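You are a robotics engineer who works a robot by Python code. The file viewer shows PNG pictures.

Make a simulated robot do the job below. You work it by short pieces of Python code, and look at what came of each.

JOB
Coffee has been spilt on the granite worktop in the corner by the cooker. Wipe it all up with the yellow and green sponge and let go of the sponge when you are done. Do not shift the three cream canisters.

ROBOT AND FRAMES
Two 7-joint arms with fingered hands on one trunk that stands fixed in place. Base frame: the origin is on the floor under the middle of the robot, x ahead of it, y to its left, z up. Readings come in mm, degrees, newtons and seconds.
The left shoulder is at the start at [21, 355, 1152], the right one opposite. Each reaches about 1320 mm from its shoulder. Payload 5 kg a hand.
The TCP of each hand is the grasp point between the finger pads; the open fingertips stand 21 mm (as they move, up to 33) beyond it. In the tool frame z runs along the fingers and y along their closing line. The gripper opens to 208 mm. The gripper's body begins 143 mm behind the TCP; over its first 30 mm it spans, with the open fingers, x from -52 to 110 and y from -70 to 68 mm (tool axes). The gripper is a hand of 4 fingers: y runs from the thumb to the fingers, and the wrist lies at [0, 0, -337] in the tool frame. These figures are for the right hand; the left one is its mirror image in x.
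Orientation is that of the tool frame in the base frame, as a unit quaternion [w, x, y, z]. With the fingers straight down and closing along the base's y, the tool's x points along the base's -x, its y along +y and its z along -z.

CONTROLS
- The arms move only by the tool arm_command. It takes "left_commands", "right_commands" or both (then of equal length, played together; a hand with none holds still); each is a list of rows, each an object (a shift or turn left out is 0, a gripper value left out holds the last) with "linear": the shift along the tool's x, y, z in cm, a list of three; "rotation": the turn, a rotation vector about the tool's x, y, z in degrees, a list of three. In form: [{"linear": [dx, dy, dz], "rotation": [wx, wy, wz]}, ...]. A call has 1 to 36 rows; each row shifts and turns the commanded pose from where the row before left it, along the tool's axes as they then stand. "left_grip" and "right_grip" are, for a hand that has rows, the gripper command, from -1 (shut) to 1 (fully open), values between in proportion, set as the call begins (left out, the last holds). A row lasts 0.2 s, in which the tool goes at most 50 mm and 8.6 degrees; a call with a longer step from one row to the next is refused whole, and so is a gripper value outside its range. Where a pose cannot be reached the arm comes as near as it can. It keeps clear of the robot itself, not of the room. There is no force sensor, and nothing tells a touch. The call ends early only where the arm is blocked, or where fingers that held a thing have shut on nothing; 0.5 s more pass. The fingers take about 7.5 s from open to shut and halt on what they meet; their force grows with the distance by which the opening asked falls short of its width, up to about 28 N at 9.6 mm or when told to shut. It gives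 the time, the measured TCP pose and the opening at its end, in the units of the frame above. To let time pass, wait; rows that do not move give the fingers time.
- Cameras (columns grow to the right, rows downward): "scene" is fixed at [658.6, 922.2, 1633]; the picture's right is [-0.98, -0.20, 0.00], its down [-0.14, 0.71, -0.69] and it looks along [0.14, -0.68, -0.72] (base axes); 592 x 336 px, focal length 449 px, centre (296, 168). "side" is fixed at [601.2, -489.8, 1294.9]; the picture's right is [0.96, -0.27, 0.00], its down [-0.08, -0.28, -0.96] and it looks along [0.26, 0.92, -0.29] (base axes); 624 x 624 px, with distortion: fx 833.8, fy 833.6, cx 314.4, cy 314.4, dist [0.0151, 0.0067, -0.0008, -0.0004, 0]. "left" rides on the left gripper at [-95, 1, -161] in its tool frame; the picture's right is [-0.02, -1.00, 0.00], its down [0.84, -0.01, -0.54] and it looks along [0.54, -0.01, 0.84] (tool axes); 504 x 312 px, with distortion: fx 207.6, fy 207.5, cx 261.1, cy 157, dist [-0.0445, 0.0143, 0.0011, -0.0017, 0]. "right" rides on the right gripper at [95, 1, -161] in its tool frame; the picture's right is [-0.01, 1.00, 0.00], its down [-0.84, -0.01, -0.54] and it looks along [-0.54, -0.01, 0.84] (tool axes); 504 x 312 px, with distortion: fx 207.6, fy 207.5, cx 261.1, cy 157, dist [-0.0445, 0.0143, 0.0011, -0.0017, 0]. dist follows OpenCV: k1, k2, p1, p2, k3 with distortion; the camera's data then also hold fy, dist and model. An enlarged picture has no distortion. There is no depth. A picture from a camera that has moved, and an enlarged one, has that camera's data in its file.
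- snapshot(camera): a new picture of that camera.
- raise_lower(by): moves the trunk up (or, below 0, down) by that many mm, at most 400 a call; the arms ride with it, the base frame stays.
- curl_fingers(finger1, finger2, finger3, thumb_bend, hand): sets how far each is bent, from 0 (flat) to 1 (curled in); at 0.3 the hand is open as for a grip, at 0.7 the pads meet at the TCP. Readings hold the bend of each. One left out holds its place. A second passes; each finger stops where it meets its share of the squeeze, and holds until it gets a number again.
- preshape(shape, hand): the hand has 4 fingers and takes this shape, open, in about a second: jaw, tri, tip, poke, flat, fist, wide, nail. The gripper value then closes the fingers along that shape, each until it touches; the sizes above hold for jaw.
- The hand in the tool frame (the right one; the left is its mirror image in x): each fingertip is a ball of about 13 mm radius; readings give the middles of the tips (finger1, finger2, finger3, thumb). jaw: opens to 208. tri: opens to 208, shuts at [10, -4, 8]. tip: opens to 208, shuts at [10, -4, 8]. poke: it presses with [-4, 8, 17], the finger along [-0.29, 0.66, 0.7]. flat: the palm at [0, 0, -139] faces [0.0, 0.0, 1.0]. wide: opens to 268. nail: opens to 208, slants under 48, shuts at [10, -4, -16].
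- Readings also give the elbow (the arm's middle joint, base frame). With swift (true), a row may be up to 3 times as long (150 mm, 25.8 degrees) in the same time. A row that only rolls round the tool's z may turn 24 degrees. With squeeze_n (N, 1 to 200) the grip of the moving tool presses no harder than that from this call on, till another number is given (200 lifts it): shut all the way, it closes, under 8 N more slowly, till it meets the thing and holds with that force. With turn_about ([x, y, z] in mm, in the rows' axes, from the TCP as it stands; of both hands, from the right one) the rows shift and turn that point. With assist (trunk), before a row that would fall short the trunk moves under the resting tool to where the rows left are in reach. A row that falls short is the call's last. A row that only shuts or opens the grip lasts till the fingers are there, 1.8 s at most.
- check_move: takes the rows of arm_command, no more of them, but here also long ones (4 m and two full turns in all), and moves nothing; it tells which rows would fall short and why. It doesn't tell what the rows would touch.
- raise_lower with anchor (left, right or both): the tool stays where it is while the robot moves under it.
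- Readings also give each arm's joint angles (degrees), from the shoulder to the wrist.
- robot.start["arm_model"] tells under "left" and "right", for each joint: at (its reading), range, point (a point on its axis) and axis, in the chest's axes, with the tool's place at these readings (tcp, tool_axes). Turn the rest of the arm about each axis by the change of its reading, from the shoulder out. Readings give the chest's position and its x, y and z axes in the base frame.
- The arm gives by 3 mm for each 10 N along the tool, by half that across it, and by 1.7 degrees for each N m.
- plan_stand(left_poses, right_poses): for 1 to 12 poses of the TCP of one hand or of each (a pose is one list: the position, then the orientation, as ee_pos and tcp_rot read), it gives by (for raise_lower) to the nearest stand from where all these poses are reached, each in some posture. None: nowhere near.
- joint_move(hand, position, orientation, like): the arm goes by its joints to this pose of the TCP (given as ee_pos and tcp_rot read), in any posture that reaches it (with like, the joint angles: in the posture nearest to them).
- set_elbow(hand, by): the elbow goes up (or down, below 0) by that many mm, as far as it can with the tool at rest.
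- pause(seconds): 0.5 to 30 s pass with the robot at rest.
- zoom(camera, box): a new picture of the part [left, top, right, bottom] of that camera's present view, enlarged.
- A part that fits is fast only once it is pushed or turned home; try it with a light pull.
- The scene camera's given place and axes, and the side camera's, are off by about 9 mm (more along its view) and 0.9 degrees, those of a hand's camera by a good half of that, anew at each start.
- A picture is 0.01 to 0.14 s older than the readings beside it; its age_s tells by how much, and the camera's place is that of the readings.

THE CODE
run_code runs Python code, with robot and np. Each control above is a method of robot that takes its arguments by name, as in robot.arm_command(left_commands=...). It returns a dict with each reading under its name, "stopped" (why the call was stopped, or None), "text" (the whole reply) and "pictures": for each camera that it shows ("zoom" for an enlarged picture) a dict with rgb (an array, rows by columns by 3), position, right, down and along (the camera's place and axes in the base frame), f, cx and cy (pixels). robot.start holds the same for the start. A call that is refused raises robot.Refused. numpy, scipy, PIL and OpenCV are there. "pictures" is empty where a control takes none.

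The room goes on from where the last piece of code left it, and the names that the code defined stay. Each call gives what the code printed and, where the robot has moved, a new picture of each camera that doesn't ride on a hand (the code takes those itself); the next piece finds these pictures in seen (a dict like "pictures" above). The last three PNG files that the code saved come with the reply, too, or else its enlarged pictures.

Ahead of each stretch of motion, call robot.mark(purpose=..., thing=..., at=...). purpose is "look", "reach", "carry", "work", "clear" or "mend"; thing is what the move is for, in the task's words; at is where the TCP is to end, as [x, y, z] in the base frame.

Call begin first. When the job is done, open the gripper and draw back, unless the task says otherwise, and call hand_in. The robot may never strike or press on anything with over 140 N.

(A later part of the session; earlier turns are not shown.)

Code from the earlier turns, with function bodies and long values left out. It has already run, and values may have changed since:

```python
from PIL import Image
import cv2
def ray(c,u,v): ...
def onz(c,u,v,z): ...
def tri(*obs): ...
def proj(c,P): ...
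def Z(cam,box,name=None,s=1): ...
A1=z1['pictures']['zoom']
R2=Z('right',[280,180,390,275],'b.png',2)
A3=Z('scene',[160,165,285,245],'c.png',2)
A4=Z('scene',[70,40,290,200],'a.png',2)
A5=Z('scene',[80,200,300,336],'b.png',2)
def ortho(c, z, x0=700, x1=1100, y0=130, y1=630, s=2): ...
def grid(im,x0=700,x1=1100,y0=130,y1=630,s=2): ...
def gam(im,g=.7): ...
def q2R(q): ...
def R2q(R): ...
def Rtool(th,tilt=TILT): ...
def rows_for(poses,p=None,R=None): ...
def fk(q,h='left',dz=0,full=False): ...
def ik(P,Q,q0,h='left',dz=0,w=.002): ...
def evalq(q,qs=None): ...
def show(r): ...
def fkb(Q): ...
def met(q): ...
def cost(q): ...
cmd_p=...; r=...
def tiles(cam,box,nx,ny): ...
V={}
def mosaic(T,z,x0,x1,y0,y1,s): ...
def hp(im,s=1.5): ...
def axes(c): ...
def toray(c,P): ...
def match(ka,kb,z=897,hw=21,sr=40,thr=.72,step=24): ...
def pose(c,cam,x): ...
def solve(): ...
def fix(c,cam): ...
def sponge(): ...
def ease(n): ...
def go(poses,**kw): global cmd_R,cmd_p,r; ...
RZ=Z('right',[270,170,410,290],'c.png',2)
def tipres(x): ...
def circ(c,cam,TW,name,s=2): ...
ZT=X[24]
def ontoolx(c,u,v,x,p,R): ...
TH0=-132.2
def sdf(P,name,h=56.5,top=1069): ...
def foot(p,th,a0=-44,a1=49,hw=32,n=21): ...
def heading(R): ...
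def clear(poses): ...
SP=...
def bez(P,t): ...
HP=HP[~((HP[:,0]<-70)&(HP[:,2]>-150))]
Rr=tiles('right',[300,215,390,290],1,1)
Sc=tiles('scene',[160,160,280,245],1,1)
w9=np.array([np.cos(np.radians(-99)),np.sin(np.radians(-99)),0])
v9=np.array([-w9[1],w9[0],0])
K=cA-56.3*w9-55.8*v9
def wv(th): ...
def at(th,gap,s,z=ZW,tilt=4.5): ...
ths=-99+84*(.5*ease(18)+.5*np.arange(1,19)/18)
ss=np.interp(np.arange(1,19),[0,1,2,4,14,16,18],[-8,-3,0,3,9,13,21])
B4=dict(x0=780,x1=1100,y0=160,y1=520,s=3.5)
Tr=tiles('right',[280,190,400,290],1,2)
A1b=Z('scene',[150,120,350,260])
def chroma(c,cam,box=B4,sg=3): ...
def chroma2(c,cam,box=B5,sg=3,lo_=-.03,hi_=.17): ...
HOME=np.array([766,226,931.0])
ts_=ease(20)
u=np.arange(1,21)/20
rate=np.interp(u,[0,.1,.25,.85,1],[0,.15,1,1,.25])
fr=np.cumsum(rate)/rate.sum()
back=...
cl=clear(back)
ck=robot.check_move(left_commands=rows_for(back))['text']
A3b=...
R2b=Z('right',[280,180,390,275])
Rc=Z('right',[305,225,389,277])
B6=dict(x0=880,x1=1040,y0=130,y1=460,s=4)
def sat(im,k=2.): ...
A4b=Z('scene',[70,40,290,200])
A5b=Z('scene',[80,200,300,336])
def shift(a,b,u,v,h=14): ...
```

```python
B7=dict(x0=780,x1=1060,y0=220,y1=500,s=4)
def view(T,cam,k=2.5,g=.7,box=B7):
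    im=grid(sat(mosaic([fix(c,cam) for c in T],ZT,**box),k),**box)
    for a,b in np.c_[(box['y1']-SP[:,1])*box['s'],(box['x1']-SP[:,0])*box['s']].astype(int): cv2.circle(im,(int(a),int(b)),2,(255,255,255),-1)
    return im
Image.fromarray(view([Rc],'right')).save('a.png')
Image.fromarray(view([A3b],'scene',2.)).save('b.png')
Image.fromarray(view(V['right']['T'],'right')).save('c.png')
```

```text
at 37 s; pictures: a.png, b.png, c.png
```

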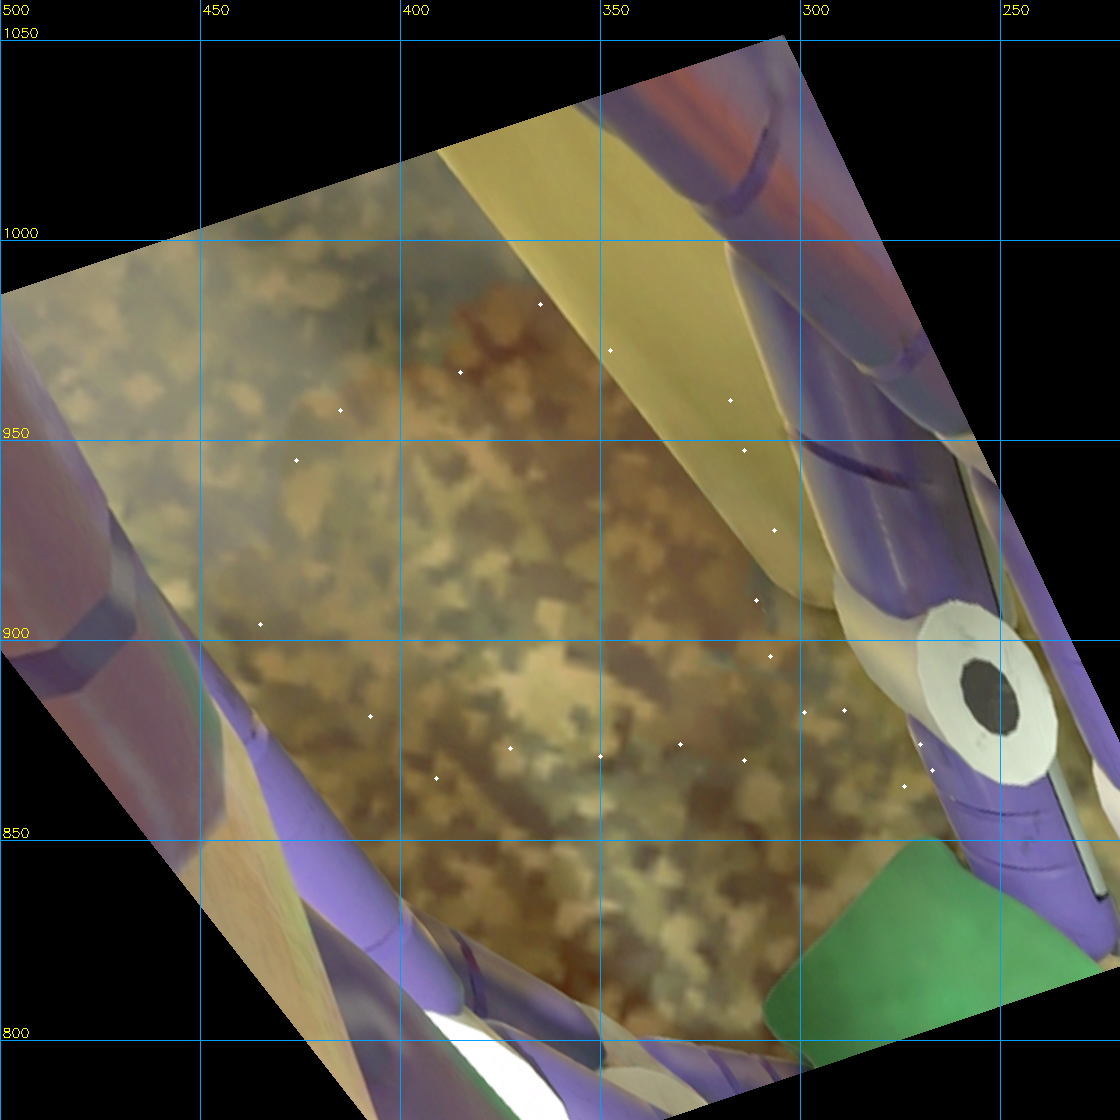

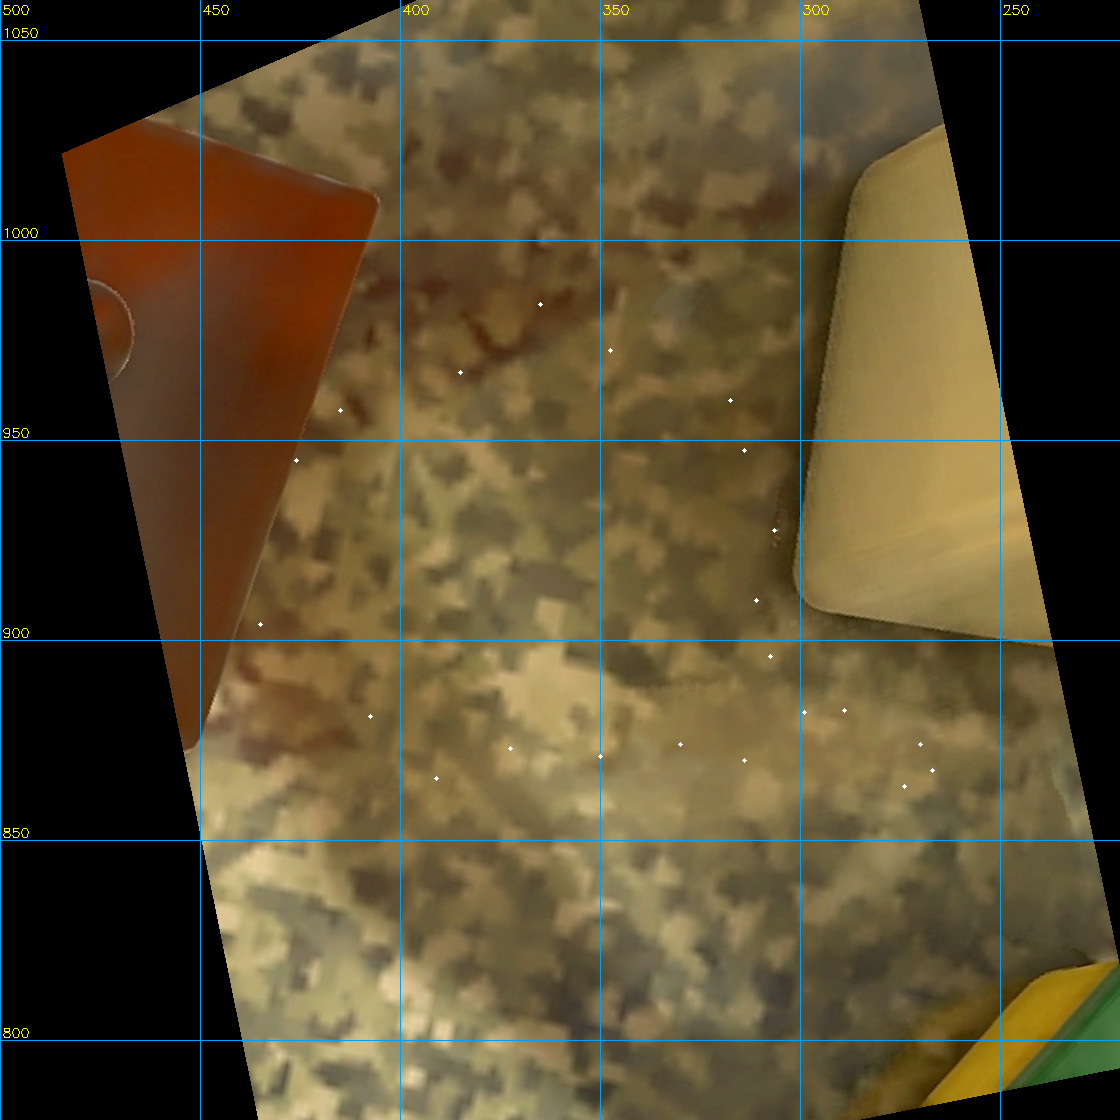

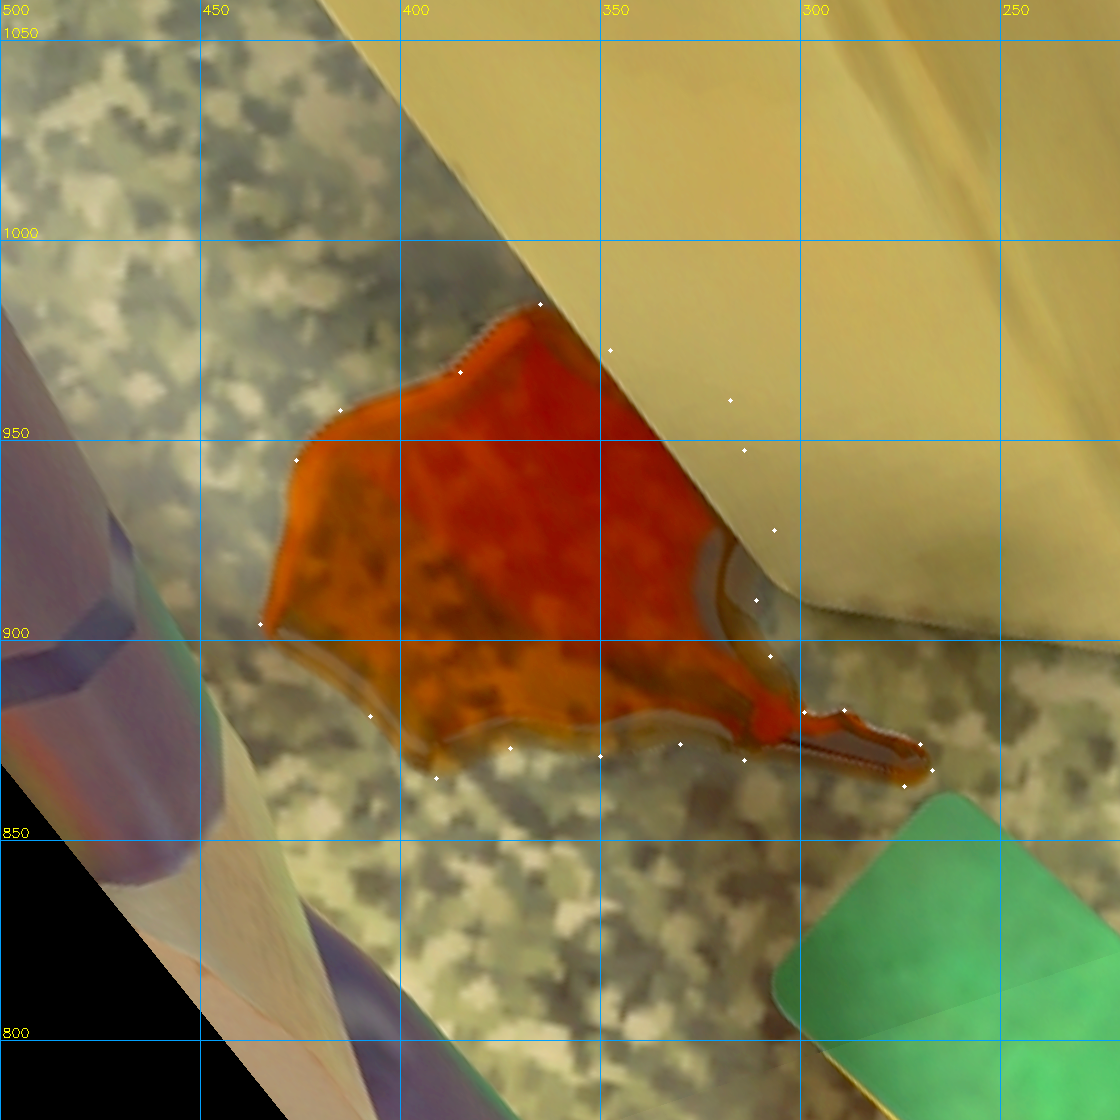

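```python
ZW2=926.5;T2=3.5
start=np.array([834,408,ZW2])
carry=[(bez([cmd_p,cmd_p+[-4,10,30],[757,394,962],start+[-25,0,14],start],t),Rtool(TH0+(-99-TH0)*t,5-(5-T2)*t)) for t in ease(11)]
end1=np.array([974,394,ZW2])
s1=[(bez([start,[930,410,ZW2],end1],t),Rtool(-99,T2)) for t in np.arange(1,16)/15]
g0=(K-end1)@w9-49.5;s0=(K-end1)@v9
a2=lambda th,g,s:at(th,g,s,ZW2,T2)
GAP=3.8
s2=[a2(-99,*bez([[g0,s0],[g0-16,s0-8],[GAP,s0-12],[GAP,s0+3]],t)) for t in np.arange(1,8)/7]
s2+=[a2(-99,GAP,s) for s in np.linspace(s0+3,-8,6)[1:]]
s2+=[a2(th,GAP-1.2*np.sin(np.radians(2*(th+99))),s) for th,s in zip(ths,ss)]
s2+=[a2(-15,g,s) for g,s in((4,28),(5,36),(7,44),(9,51),(11,56))]
for P in(carry,s1,s2): print(clear(P).min(0))
ck=robot.check_move(left_commands=rows_for(carry[1::2]+s1[::2]+s2[::2]))['text'];print(ck,max(p[0] for p,_ in s2))
if clear(carry+s1+s2).min()>2.5 and ck.startswith('every'):
    robot.mark(purpose='carry',thing='yellow and green sponge',at=start.tolist());go(carry)
    SL2=Z('side',[200,330,400,480],'a.png',2);ps=np.array(r['left_ee_pos'])
    if not r['stopped']:
        robot.mark(purpose='work',thing='spilt coffee',at=end1.tolist());go(s1)
        Rr2=tiles('right',[300,215,390,290],1,1);Sc2=tiles('scene',[160,160,280,245],1,1)
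        B8=dict(B7,s=2.8)
        Image.fromarray(np.hstack([view(Rr,'right',box=B8),view(Rr2,'right',box=B8)])).save('b.png')
        L5=Z('left',[190,150,330,237]);Image.fromarray(sat(L5['rgb'])).resize((1512,936),Image.LANCZOS).save('c.png')
```

```text
[ 19.   70.   14.5 204.4]
[43.6 48.9  4.4 99.1]
[ 4.7  3.9 40.  64.1]
every row is in reach
left fingertips at the last pose, as now bent (base frame): [[796.0, 237.0, 917.0], [852.0, 223.0, 919.0], [873.0, 297.0, 919.0], [816.0, 312.0, 916.0]] 977.0691048759205
{'stopped': None, 'time_s': 39.1, 'left_ee_pos': [833.0, 407.0, 928.5], 'left_tcp_rot': [-0.028, -0.648, 0.761, -0.018], 'left_opening': 48.9, 'left_fingertips': [[-28.9, 39.0, 7.3], [29.4, 39.2, 8.8], [29.4, -38.1, 8.6], [-28.9, -37.8, 8.7]], 'left_joint angles': [92.7, 39.9, -80.9, 73.4, -87.5, 99.8, 25.0], 'left_elbow': [433.6, 652.7, 1180.0], 'chest position': [-0.9, 0.5, 1152.3]}
err [-1. -1.  2.] [-0.2   0.55 -0.19]
{'stopped': None, 'time_s': 42.6, 'left_ee_pos': [971.1, 395.0, 927.1], 'left_tcp_rot': [-0.028, -0.648, 0.761, -0.018], 'left_opening': 48.9, 'left_fingertips': [[-28.9, 39.0, 7.3], [29.4, 39.2, 8.8], [29.4, -38.1, 8.6], [-28.9, -37.8, 8.7]], 'left_joint angles': [95.0, 17.9, -82.8, 30.1, -91.4, 98.7, 3.4], 'left_elbow': [514.4, 478.6, 1200.9], 'chest position': [-1.1, 0.8, 1152.2]}
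err [-2.9  1.   0.6] [-0.2   0.55 -0.19]
at 43 s; pictures: scene, side, a.png, b.png, c.png
```

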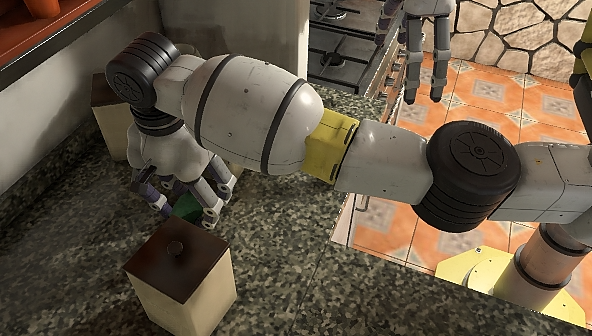

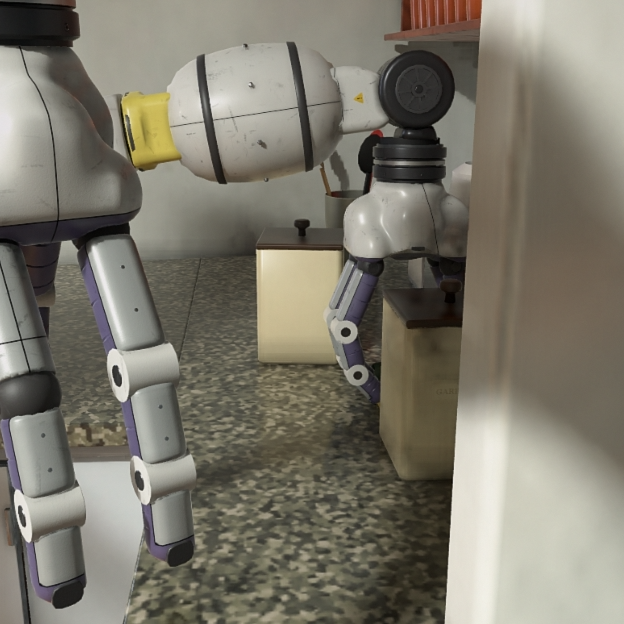

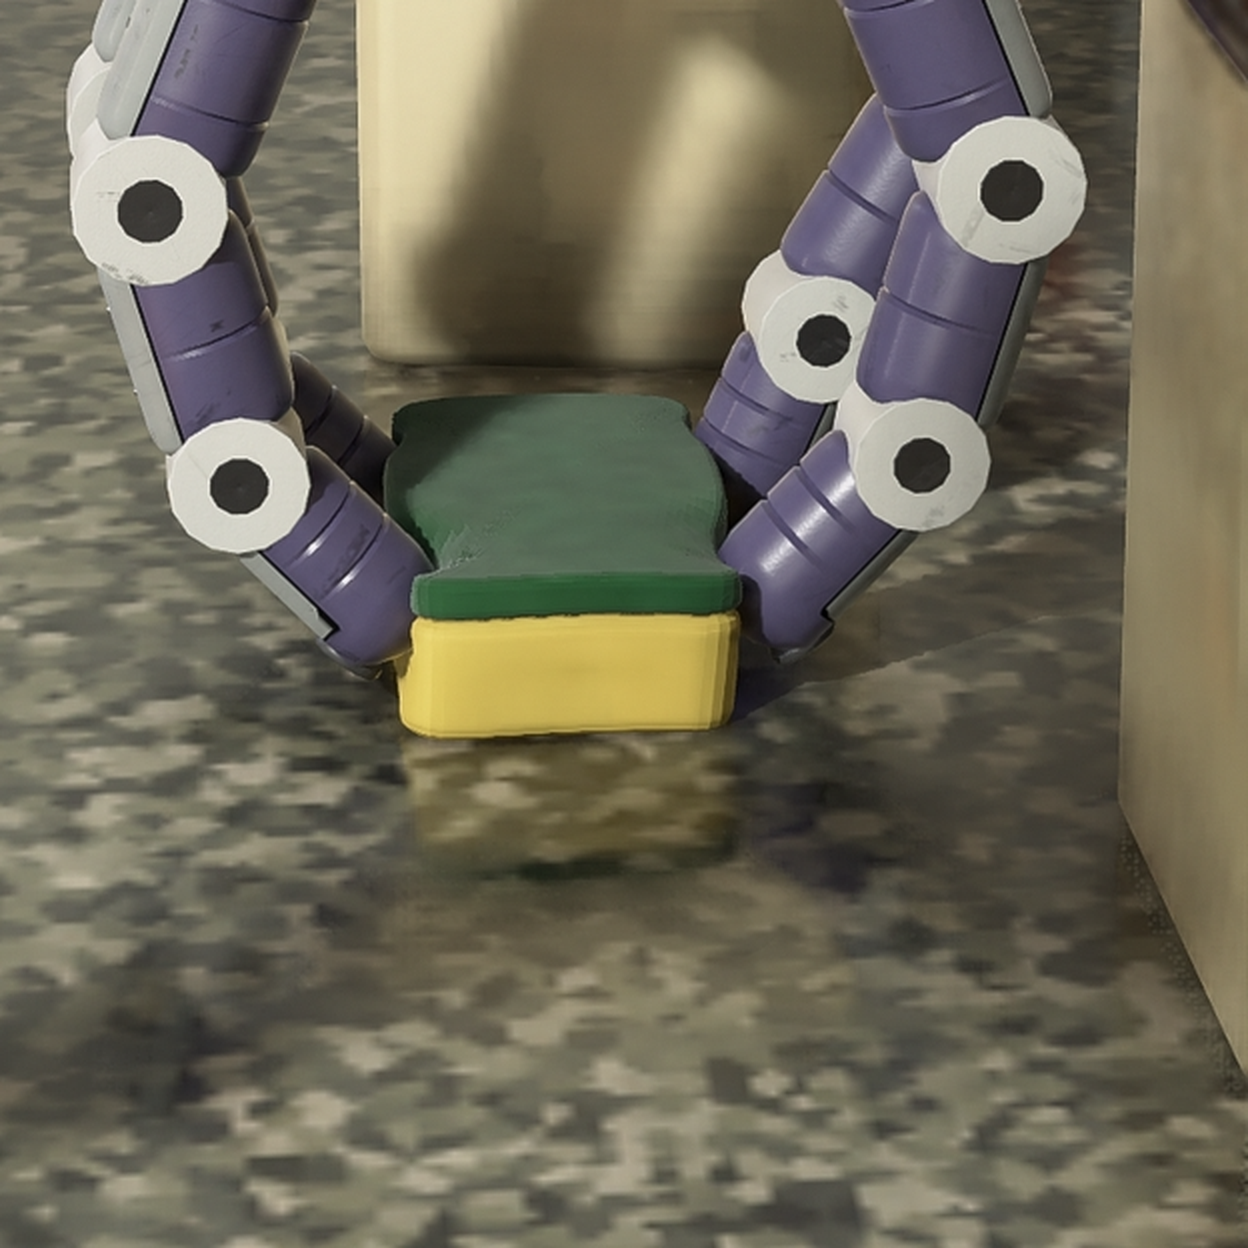

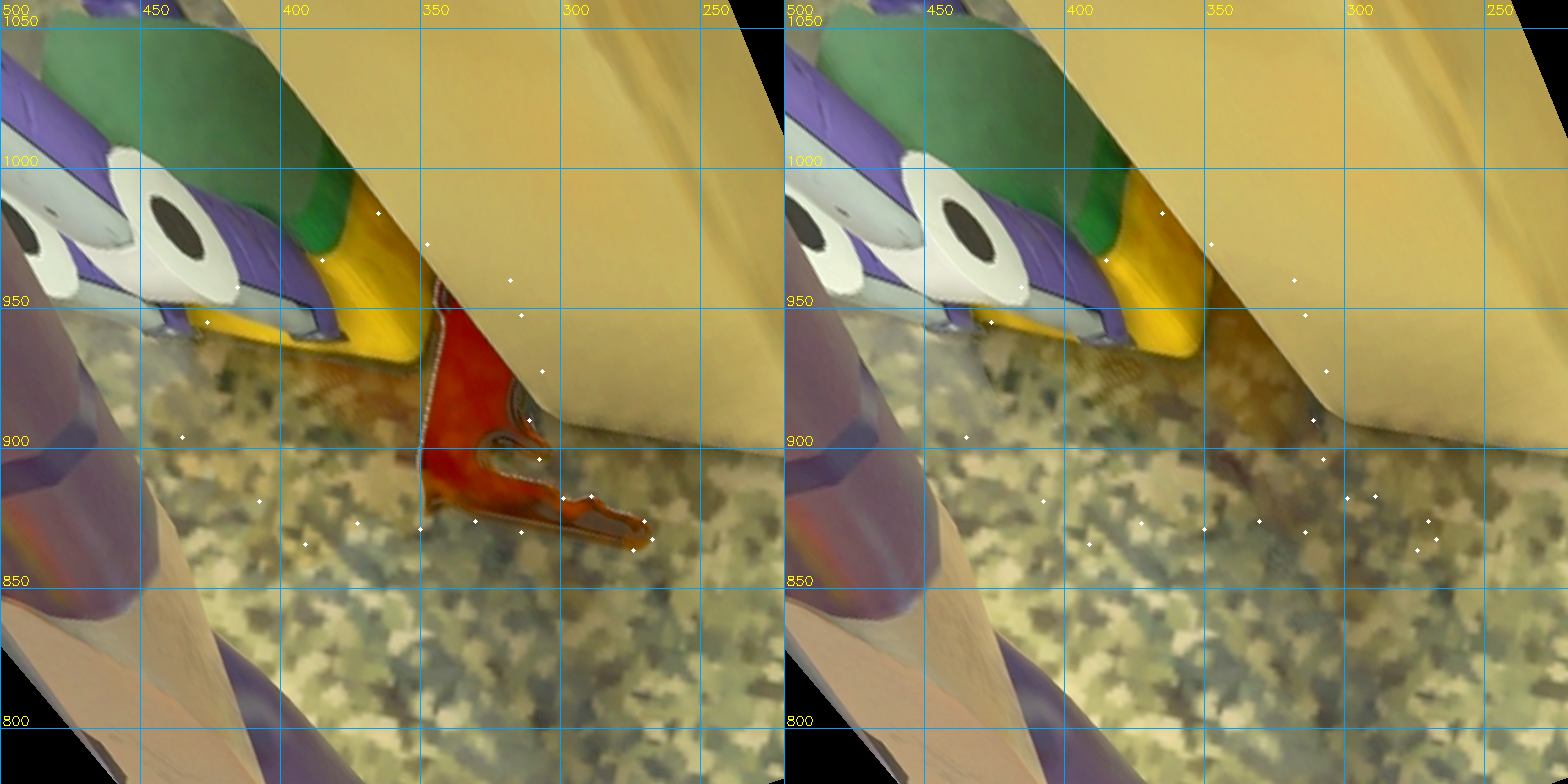

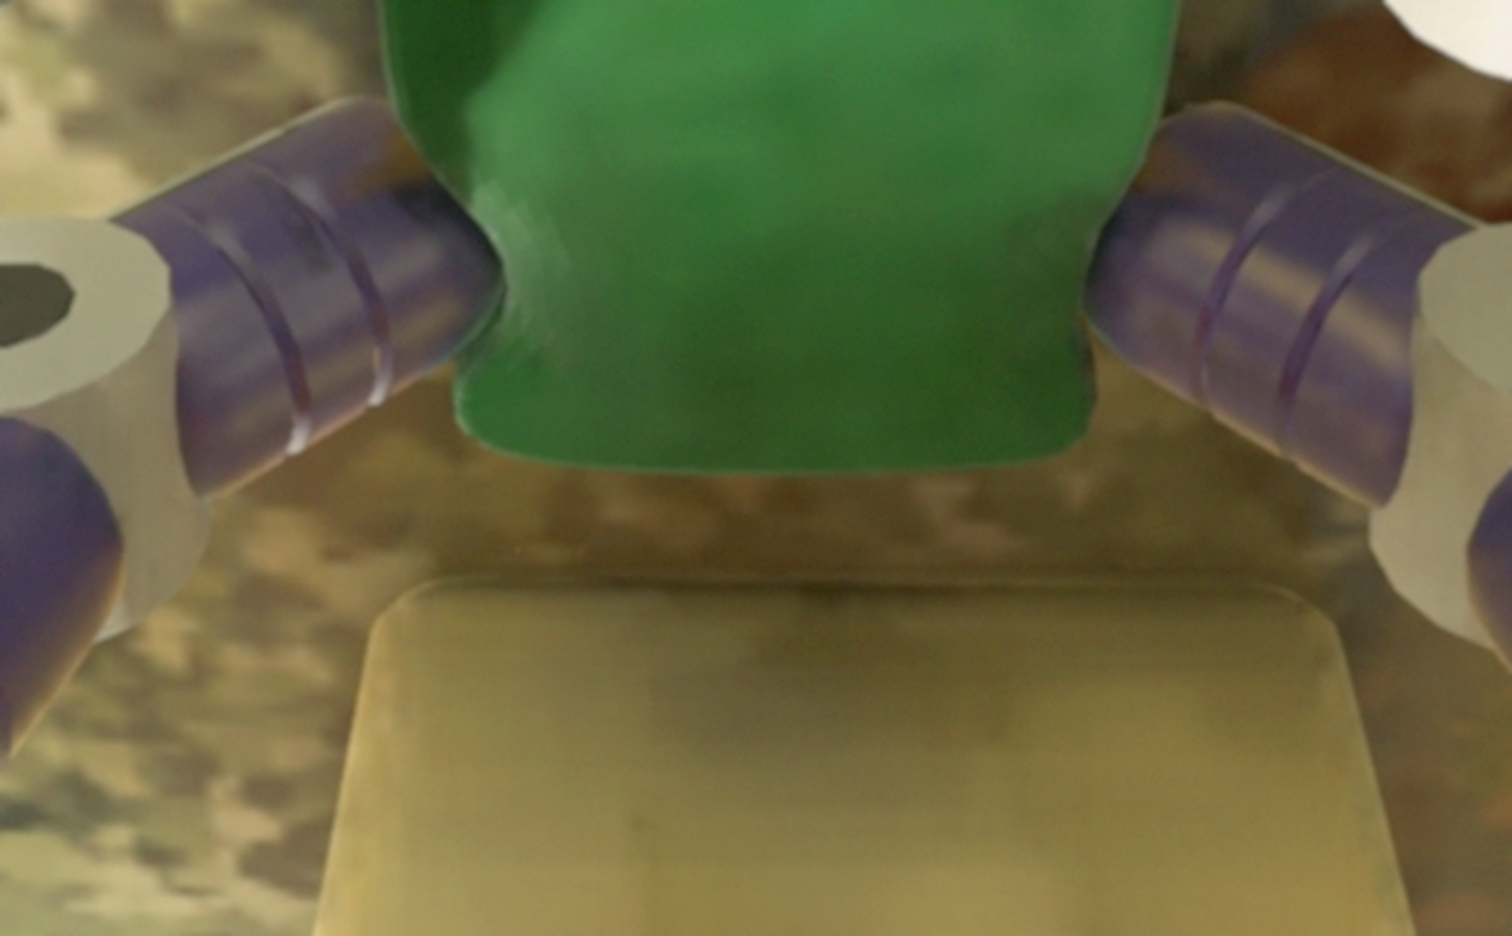

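```python
p5=np.array(r['left_ee_pos']);l5=fix(L5,'left')
face=[(onz(l5,u/3,v/3,ZT)-p5)@w9 for u,v in((480,578),(860,580),(1230,582))]
top=(onz(l5,780/3,472/3,931)-p5)@w9;bot=(onz(fix(SL2,'side'),570/2,733/2,ZT+.5)-ps)@w9
print(np.round(face,1),(K-p5)@w9,top,bot,'travel',g0-GAP)
if min(face)-max(top,bot)-(g0-GAP)>2.5:
    robot.mark(purpose='work',thing='spilt coffee',at=s2[-1][0].tolist());go(s2)
    A1c=Z('scene',[150,120,350,260]);Tr2=tiles('right',[280,190,400,290],1,2);Ts2=tiles('scene',[140,150,340,262],2,2)
    Image.fromarray(np.hstack([view([A1b],'scene',2,box=B8),view([A1c],'scene',2,box=B8)])).save('a.png')
    Image.fromarray(np.hstack([view(Tr,'right',box=B8),view(Tr2,'right',box=B8)])).save('b.png')
    def dch(a,b,cam,box=B8,rng_=.08):
        q=[]
        for T in(a,b):
            m=cv2.GaussianBlur(mosaic([fix(c,cam) for c in T],ZT,**box).astype(np.float32)+2,(0,0),2*box['s']);q.append(np.log(m[...,0]/m[...,2]))
        im=grid(cv2.applyColorMap(np.clip(((q[0]-q[1])/rng_/2+.5)*255,0,255).astype(np.uint8),cv2.COLORMAP_TURBO)[...,::-1],**box)
        cv2.polylines(im,[np.c_[(box['y1']-SP[:,1])*box['s'],(box['x1']-SP[:,0])*box['s']].astype(np.int32)],True,(255,255,255),1);return im
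    Image.fromarray(np.hstack([dch([A1b],[A1c],'scene',rng_=.2),dch(Rr,Rr2,'right',rng_=.2)])).save('c.png')
```

```text
[100.4 100.1  99.8] 97.62140119031156 50.47548022116937 48.6575147713605 travel 43.787372798333095
{'stopped': None, 'time_s': 50.1, 'left_ee_pos': [835.4, 269.1, 928.6], 'left_tcp_rot': [0.001, 0.991, -0.13, 0.03], 'left_opening': 48.9, 'left_fingertips': [[-28.6, 39.4, 9.2], [29.9, 38.1, 9.0], [29.0, -38.9, 8.7], [-29.2, -39.2, 8.8]], 'left_joint angles': [93.6, 31.2, -82.4, 78.2, -91.1, 97.1, 122.0], 'left_elbow': [474.5, 588.4, 1184.5], 'chest position': [-0.8, 0.7, 1151.8]}
err [0.8 1.3 2.1] [ 0.34 -0.01  0.06]
at 50 s; pictures: scene, side, a.png, b.png, c.png
```

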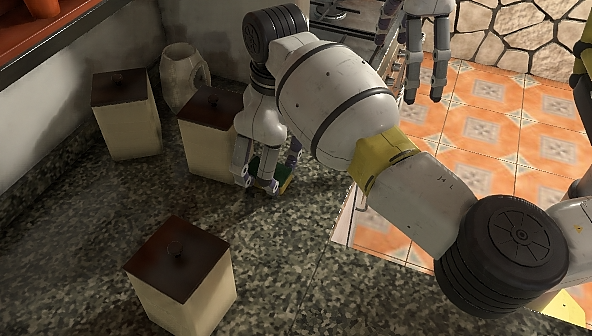

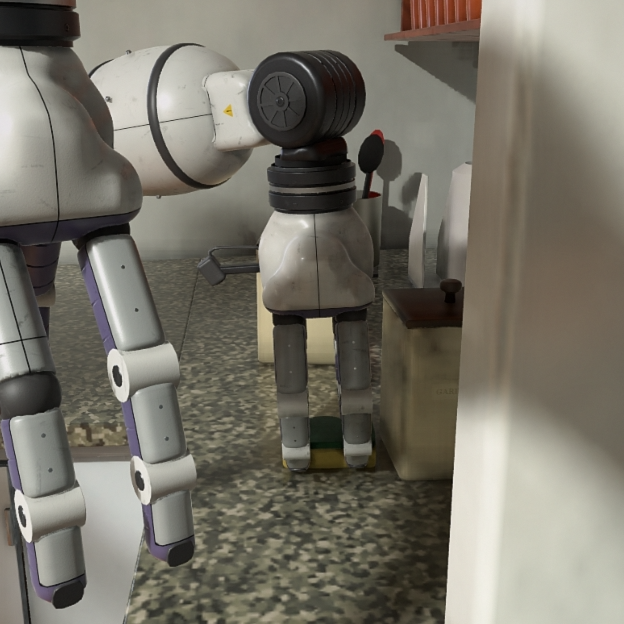

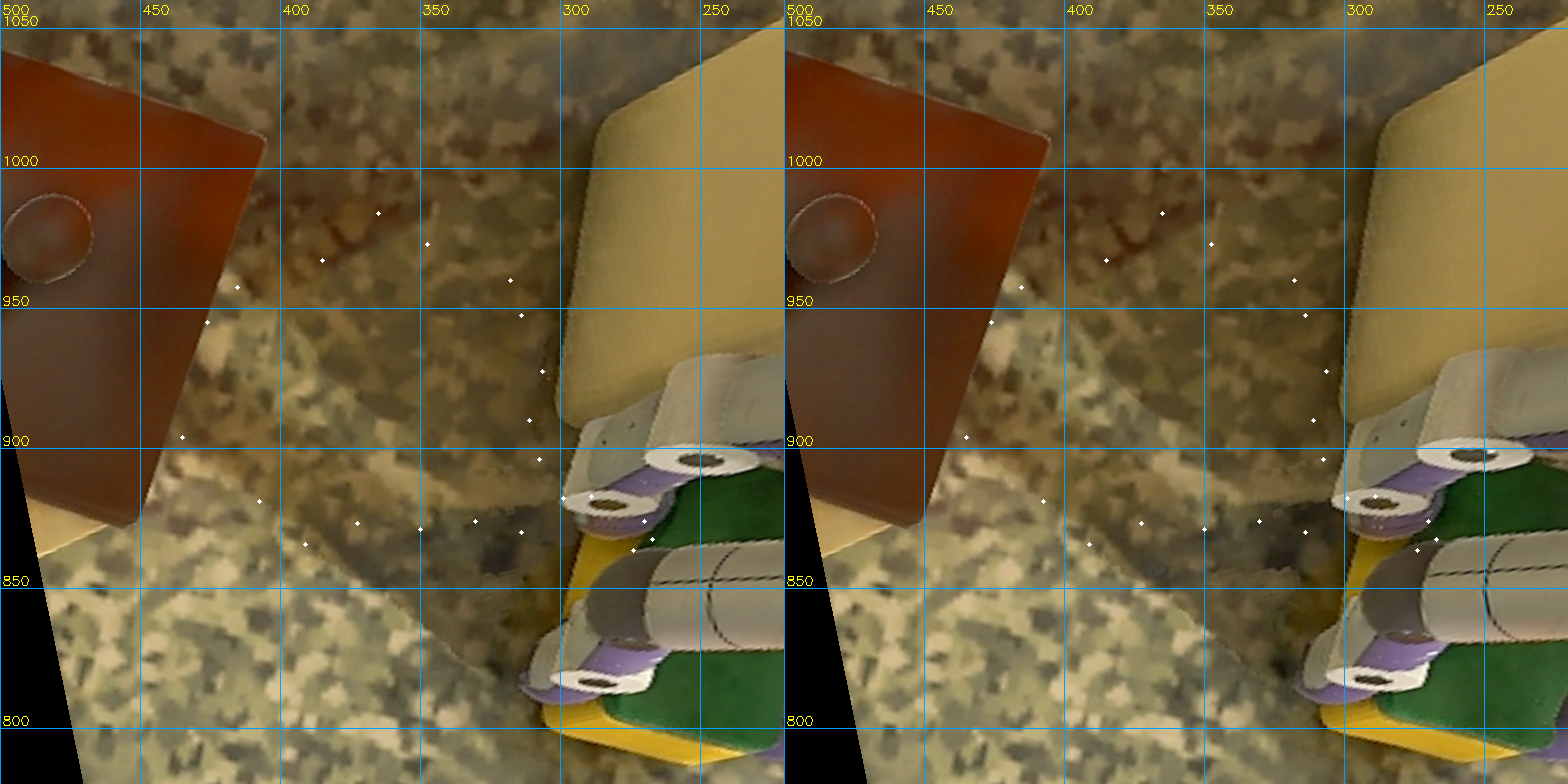

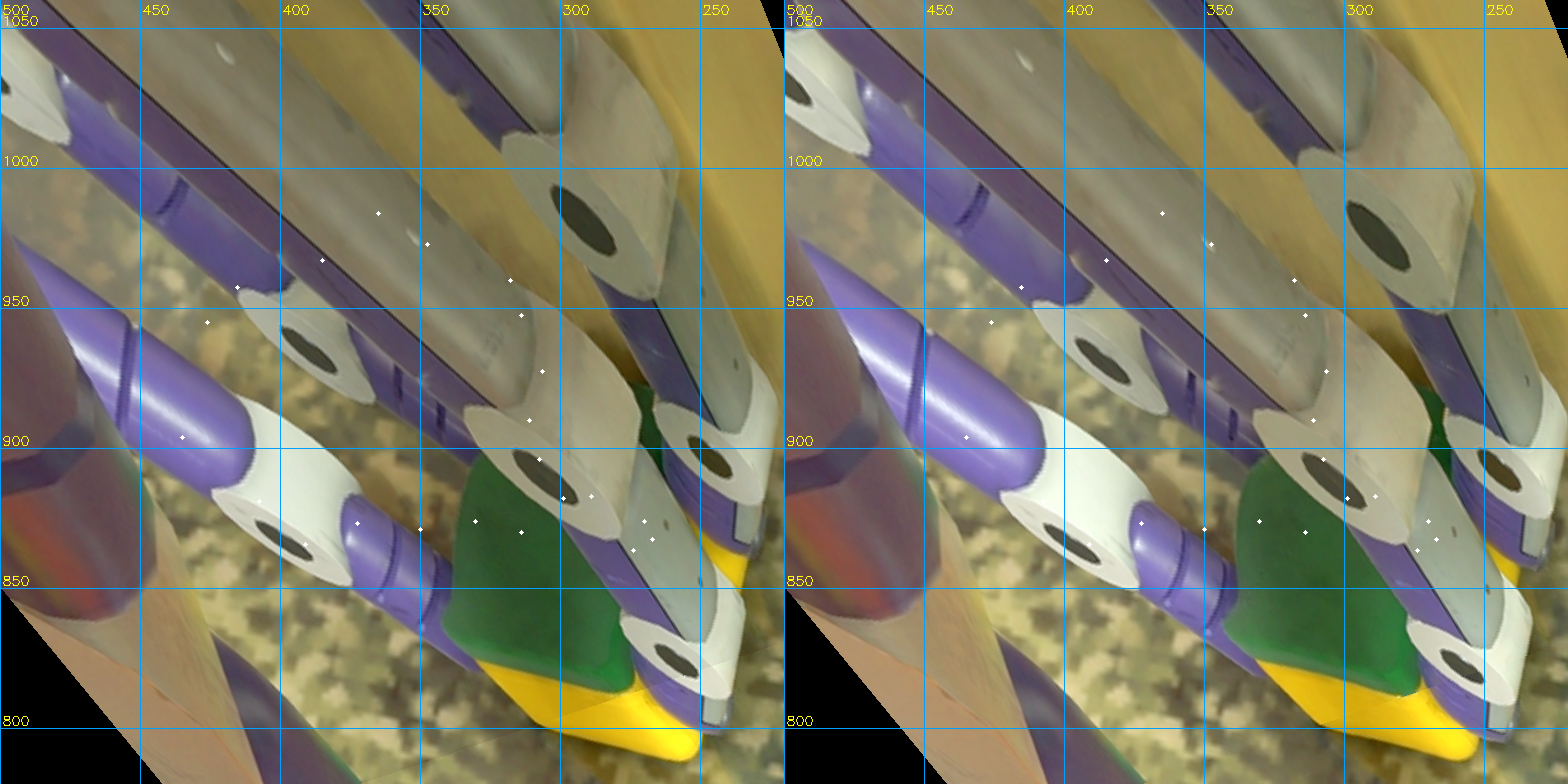

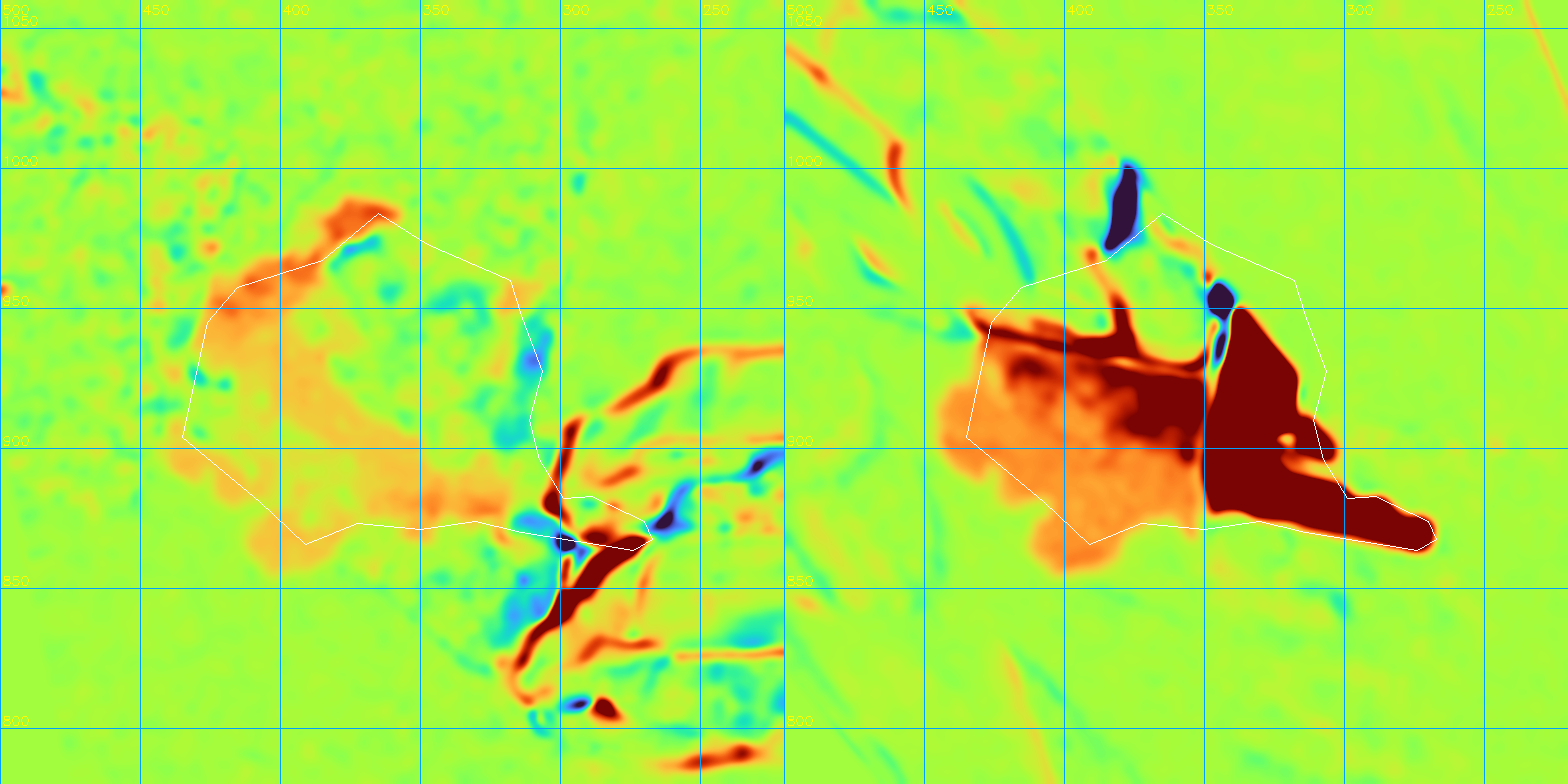

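```python
Image.fromarray(np.hstack([dch([A1b],[A1],'scene',rng_=.2),dch([A1c],[A1],'scene',rng_=.2)])).save('a.png')
Image.fromarray(np.hstack([dch(Rr,[R2],'right',rng_=.2),dch(Rr2,[R2],'right',rng_=.2)])).save('b.png')
def lob(T,cam):
    bx=dict(x0=820,x1=900,y0=360,y1=440,s=2);m=mosaic([fix(c,cam) for c in T],ZT,**bx).astype(float)
    def q(x0,x1,y0,y1):
        a=m[int((900-x1)*2):int((900-x0)*2),int((440-y1)*2):int((440-y0)*2)].mean((0,1));return np.log(a[0]/a[2])
    return round(q(859,865,395,406)-q(844,852,392,408),3)
print('scene t0,8,25,32,43,50',lob([A1],'scene'),lob(V['scene']['T'],'scene'),lob(Sc,'scene'),lob([A1b],'scene'),lob(Sc2,'scene'),lob([A1c],'scene'))
print('right t0,8,25,32,43,50',lob([R2],'right'),lob(V['right']['T'],'right'),lob(Rr,'right'),lob(Tr,'right'),lob(Rr2,'right'),lob(Tr2,'right'))
```

```text
scene t0,8,25,32,43,50 -0.006 -0.007 0.092 0.048 0.015 -0.008
right t0,8,25,32,43,50 -0.025 -0.028 0.068 -0.116 -0.03 -0.133
at 50 s; pictures: a.png, b.png
```

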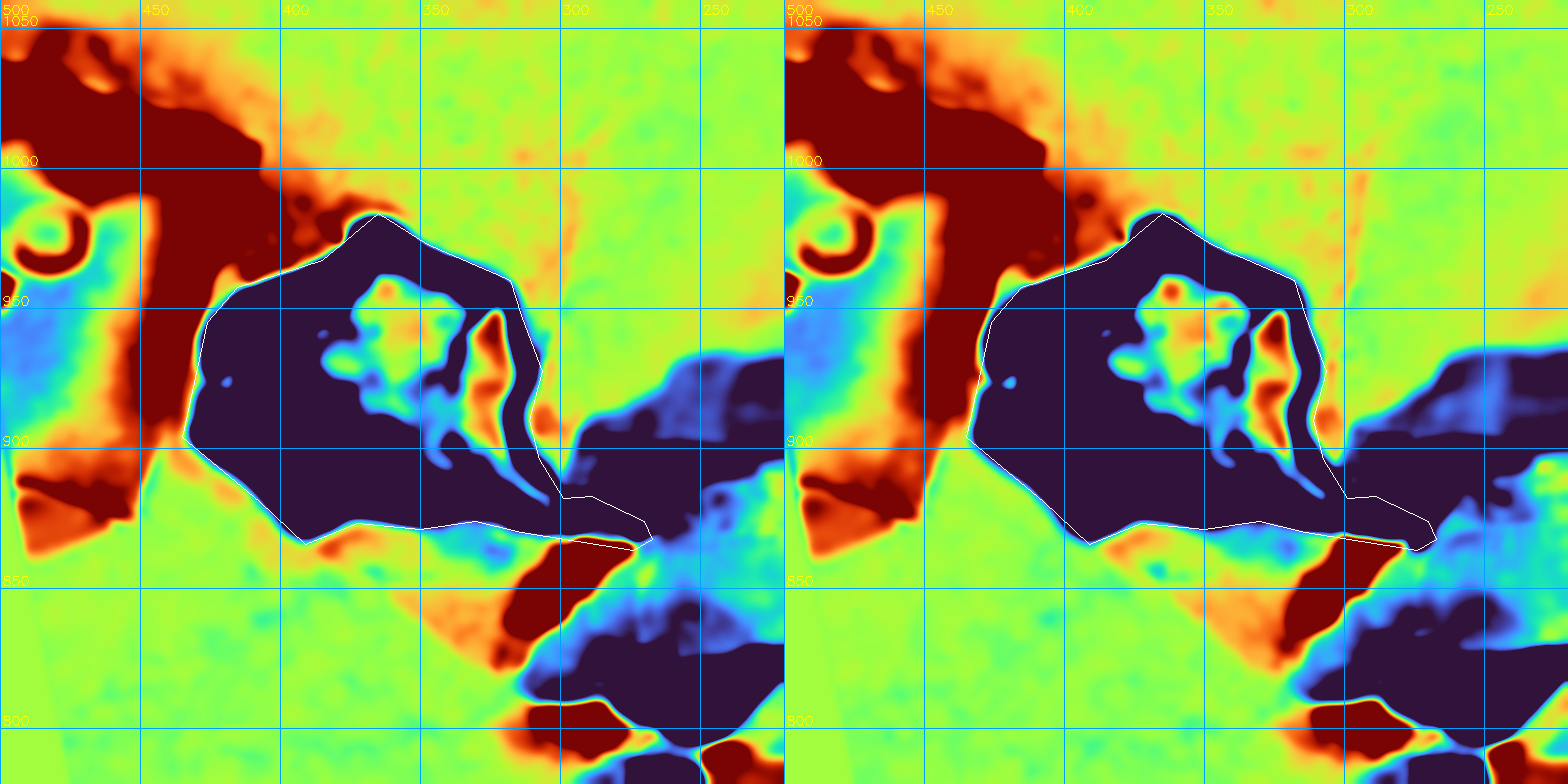

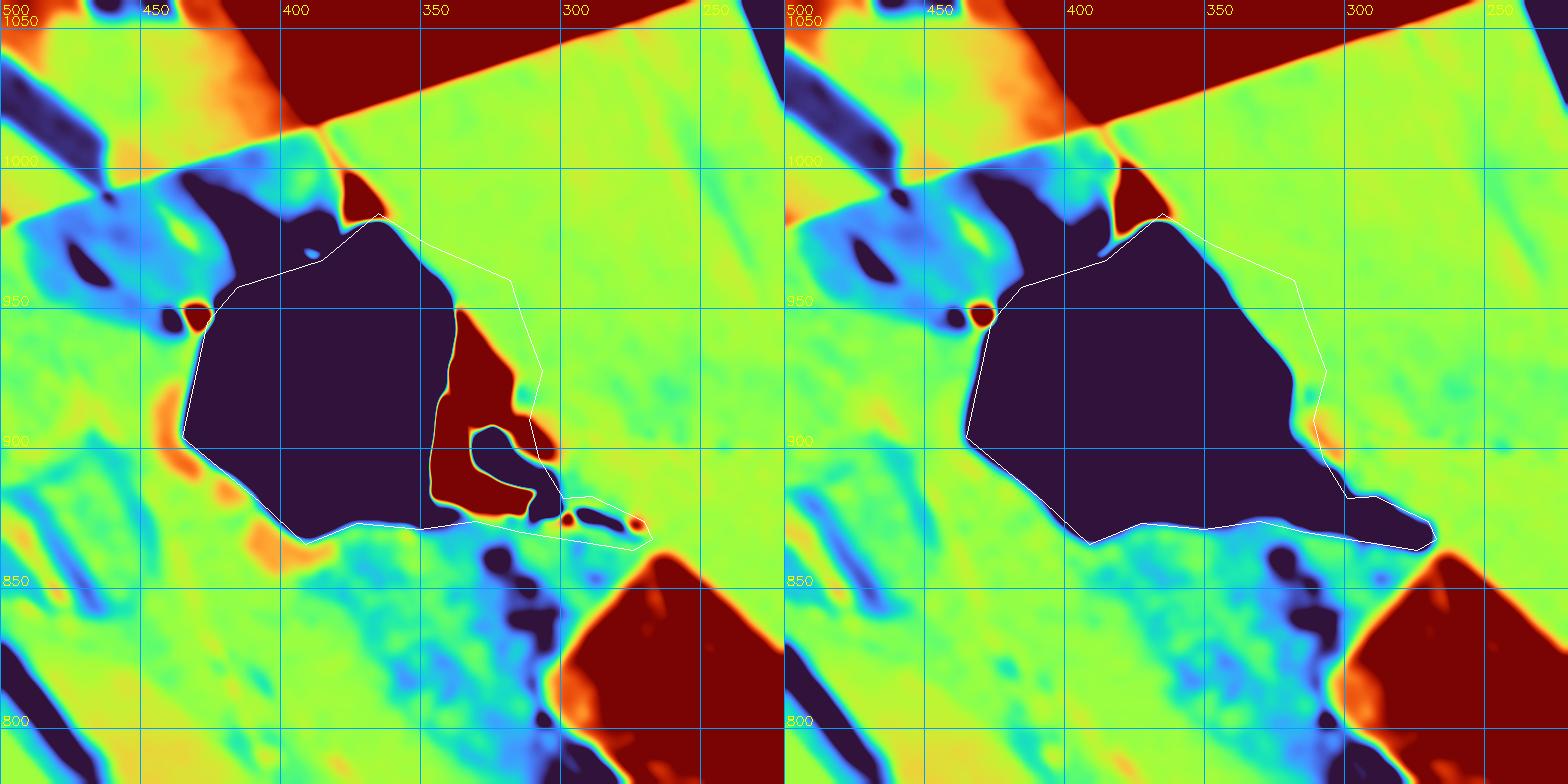

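```python
A3c=Z('scene',[160,165,285,245]);F=Z('scene',[170,158,269,214])
cr=lambda c:np.array(Image.fromarray(sat(gam(c['rgb'],.8),1.5)[40:130,200:420]).resize((1100,450),Image.LANCZOS))
Image.fromarray(np.vstack([cr(A3),cr(A3b),cr(A3c)])).save('a.png')
Image.fromarray(sat(gam(F['rgb'],.8),1.5)).resize((1480,840),Image.LANCZOS).save('b.png')
Z('side',[345,400,450,505],'c.png',1)
```

```text
at 50 s; pictures: a.png, b.png, c.png
```

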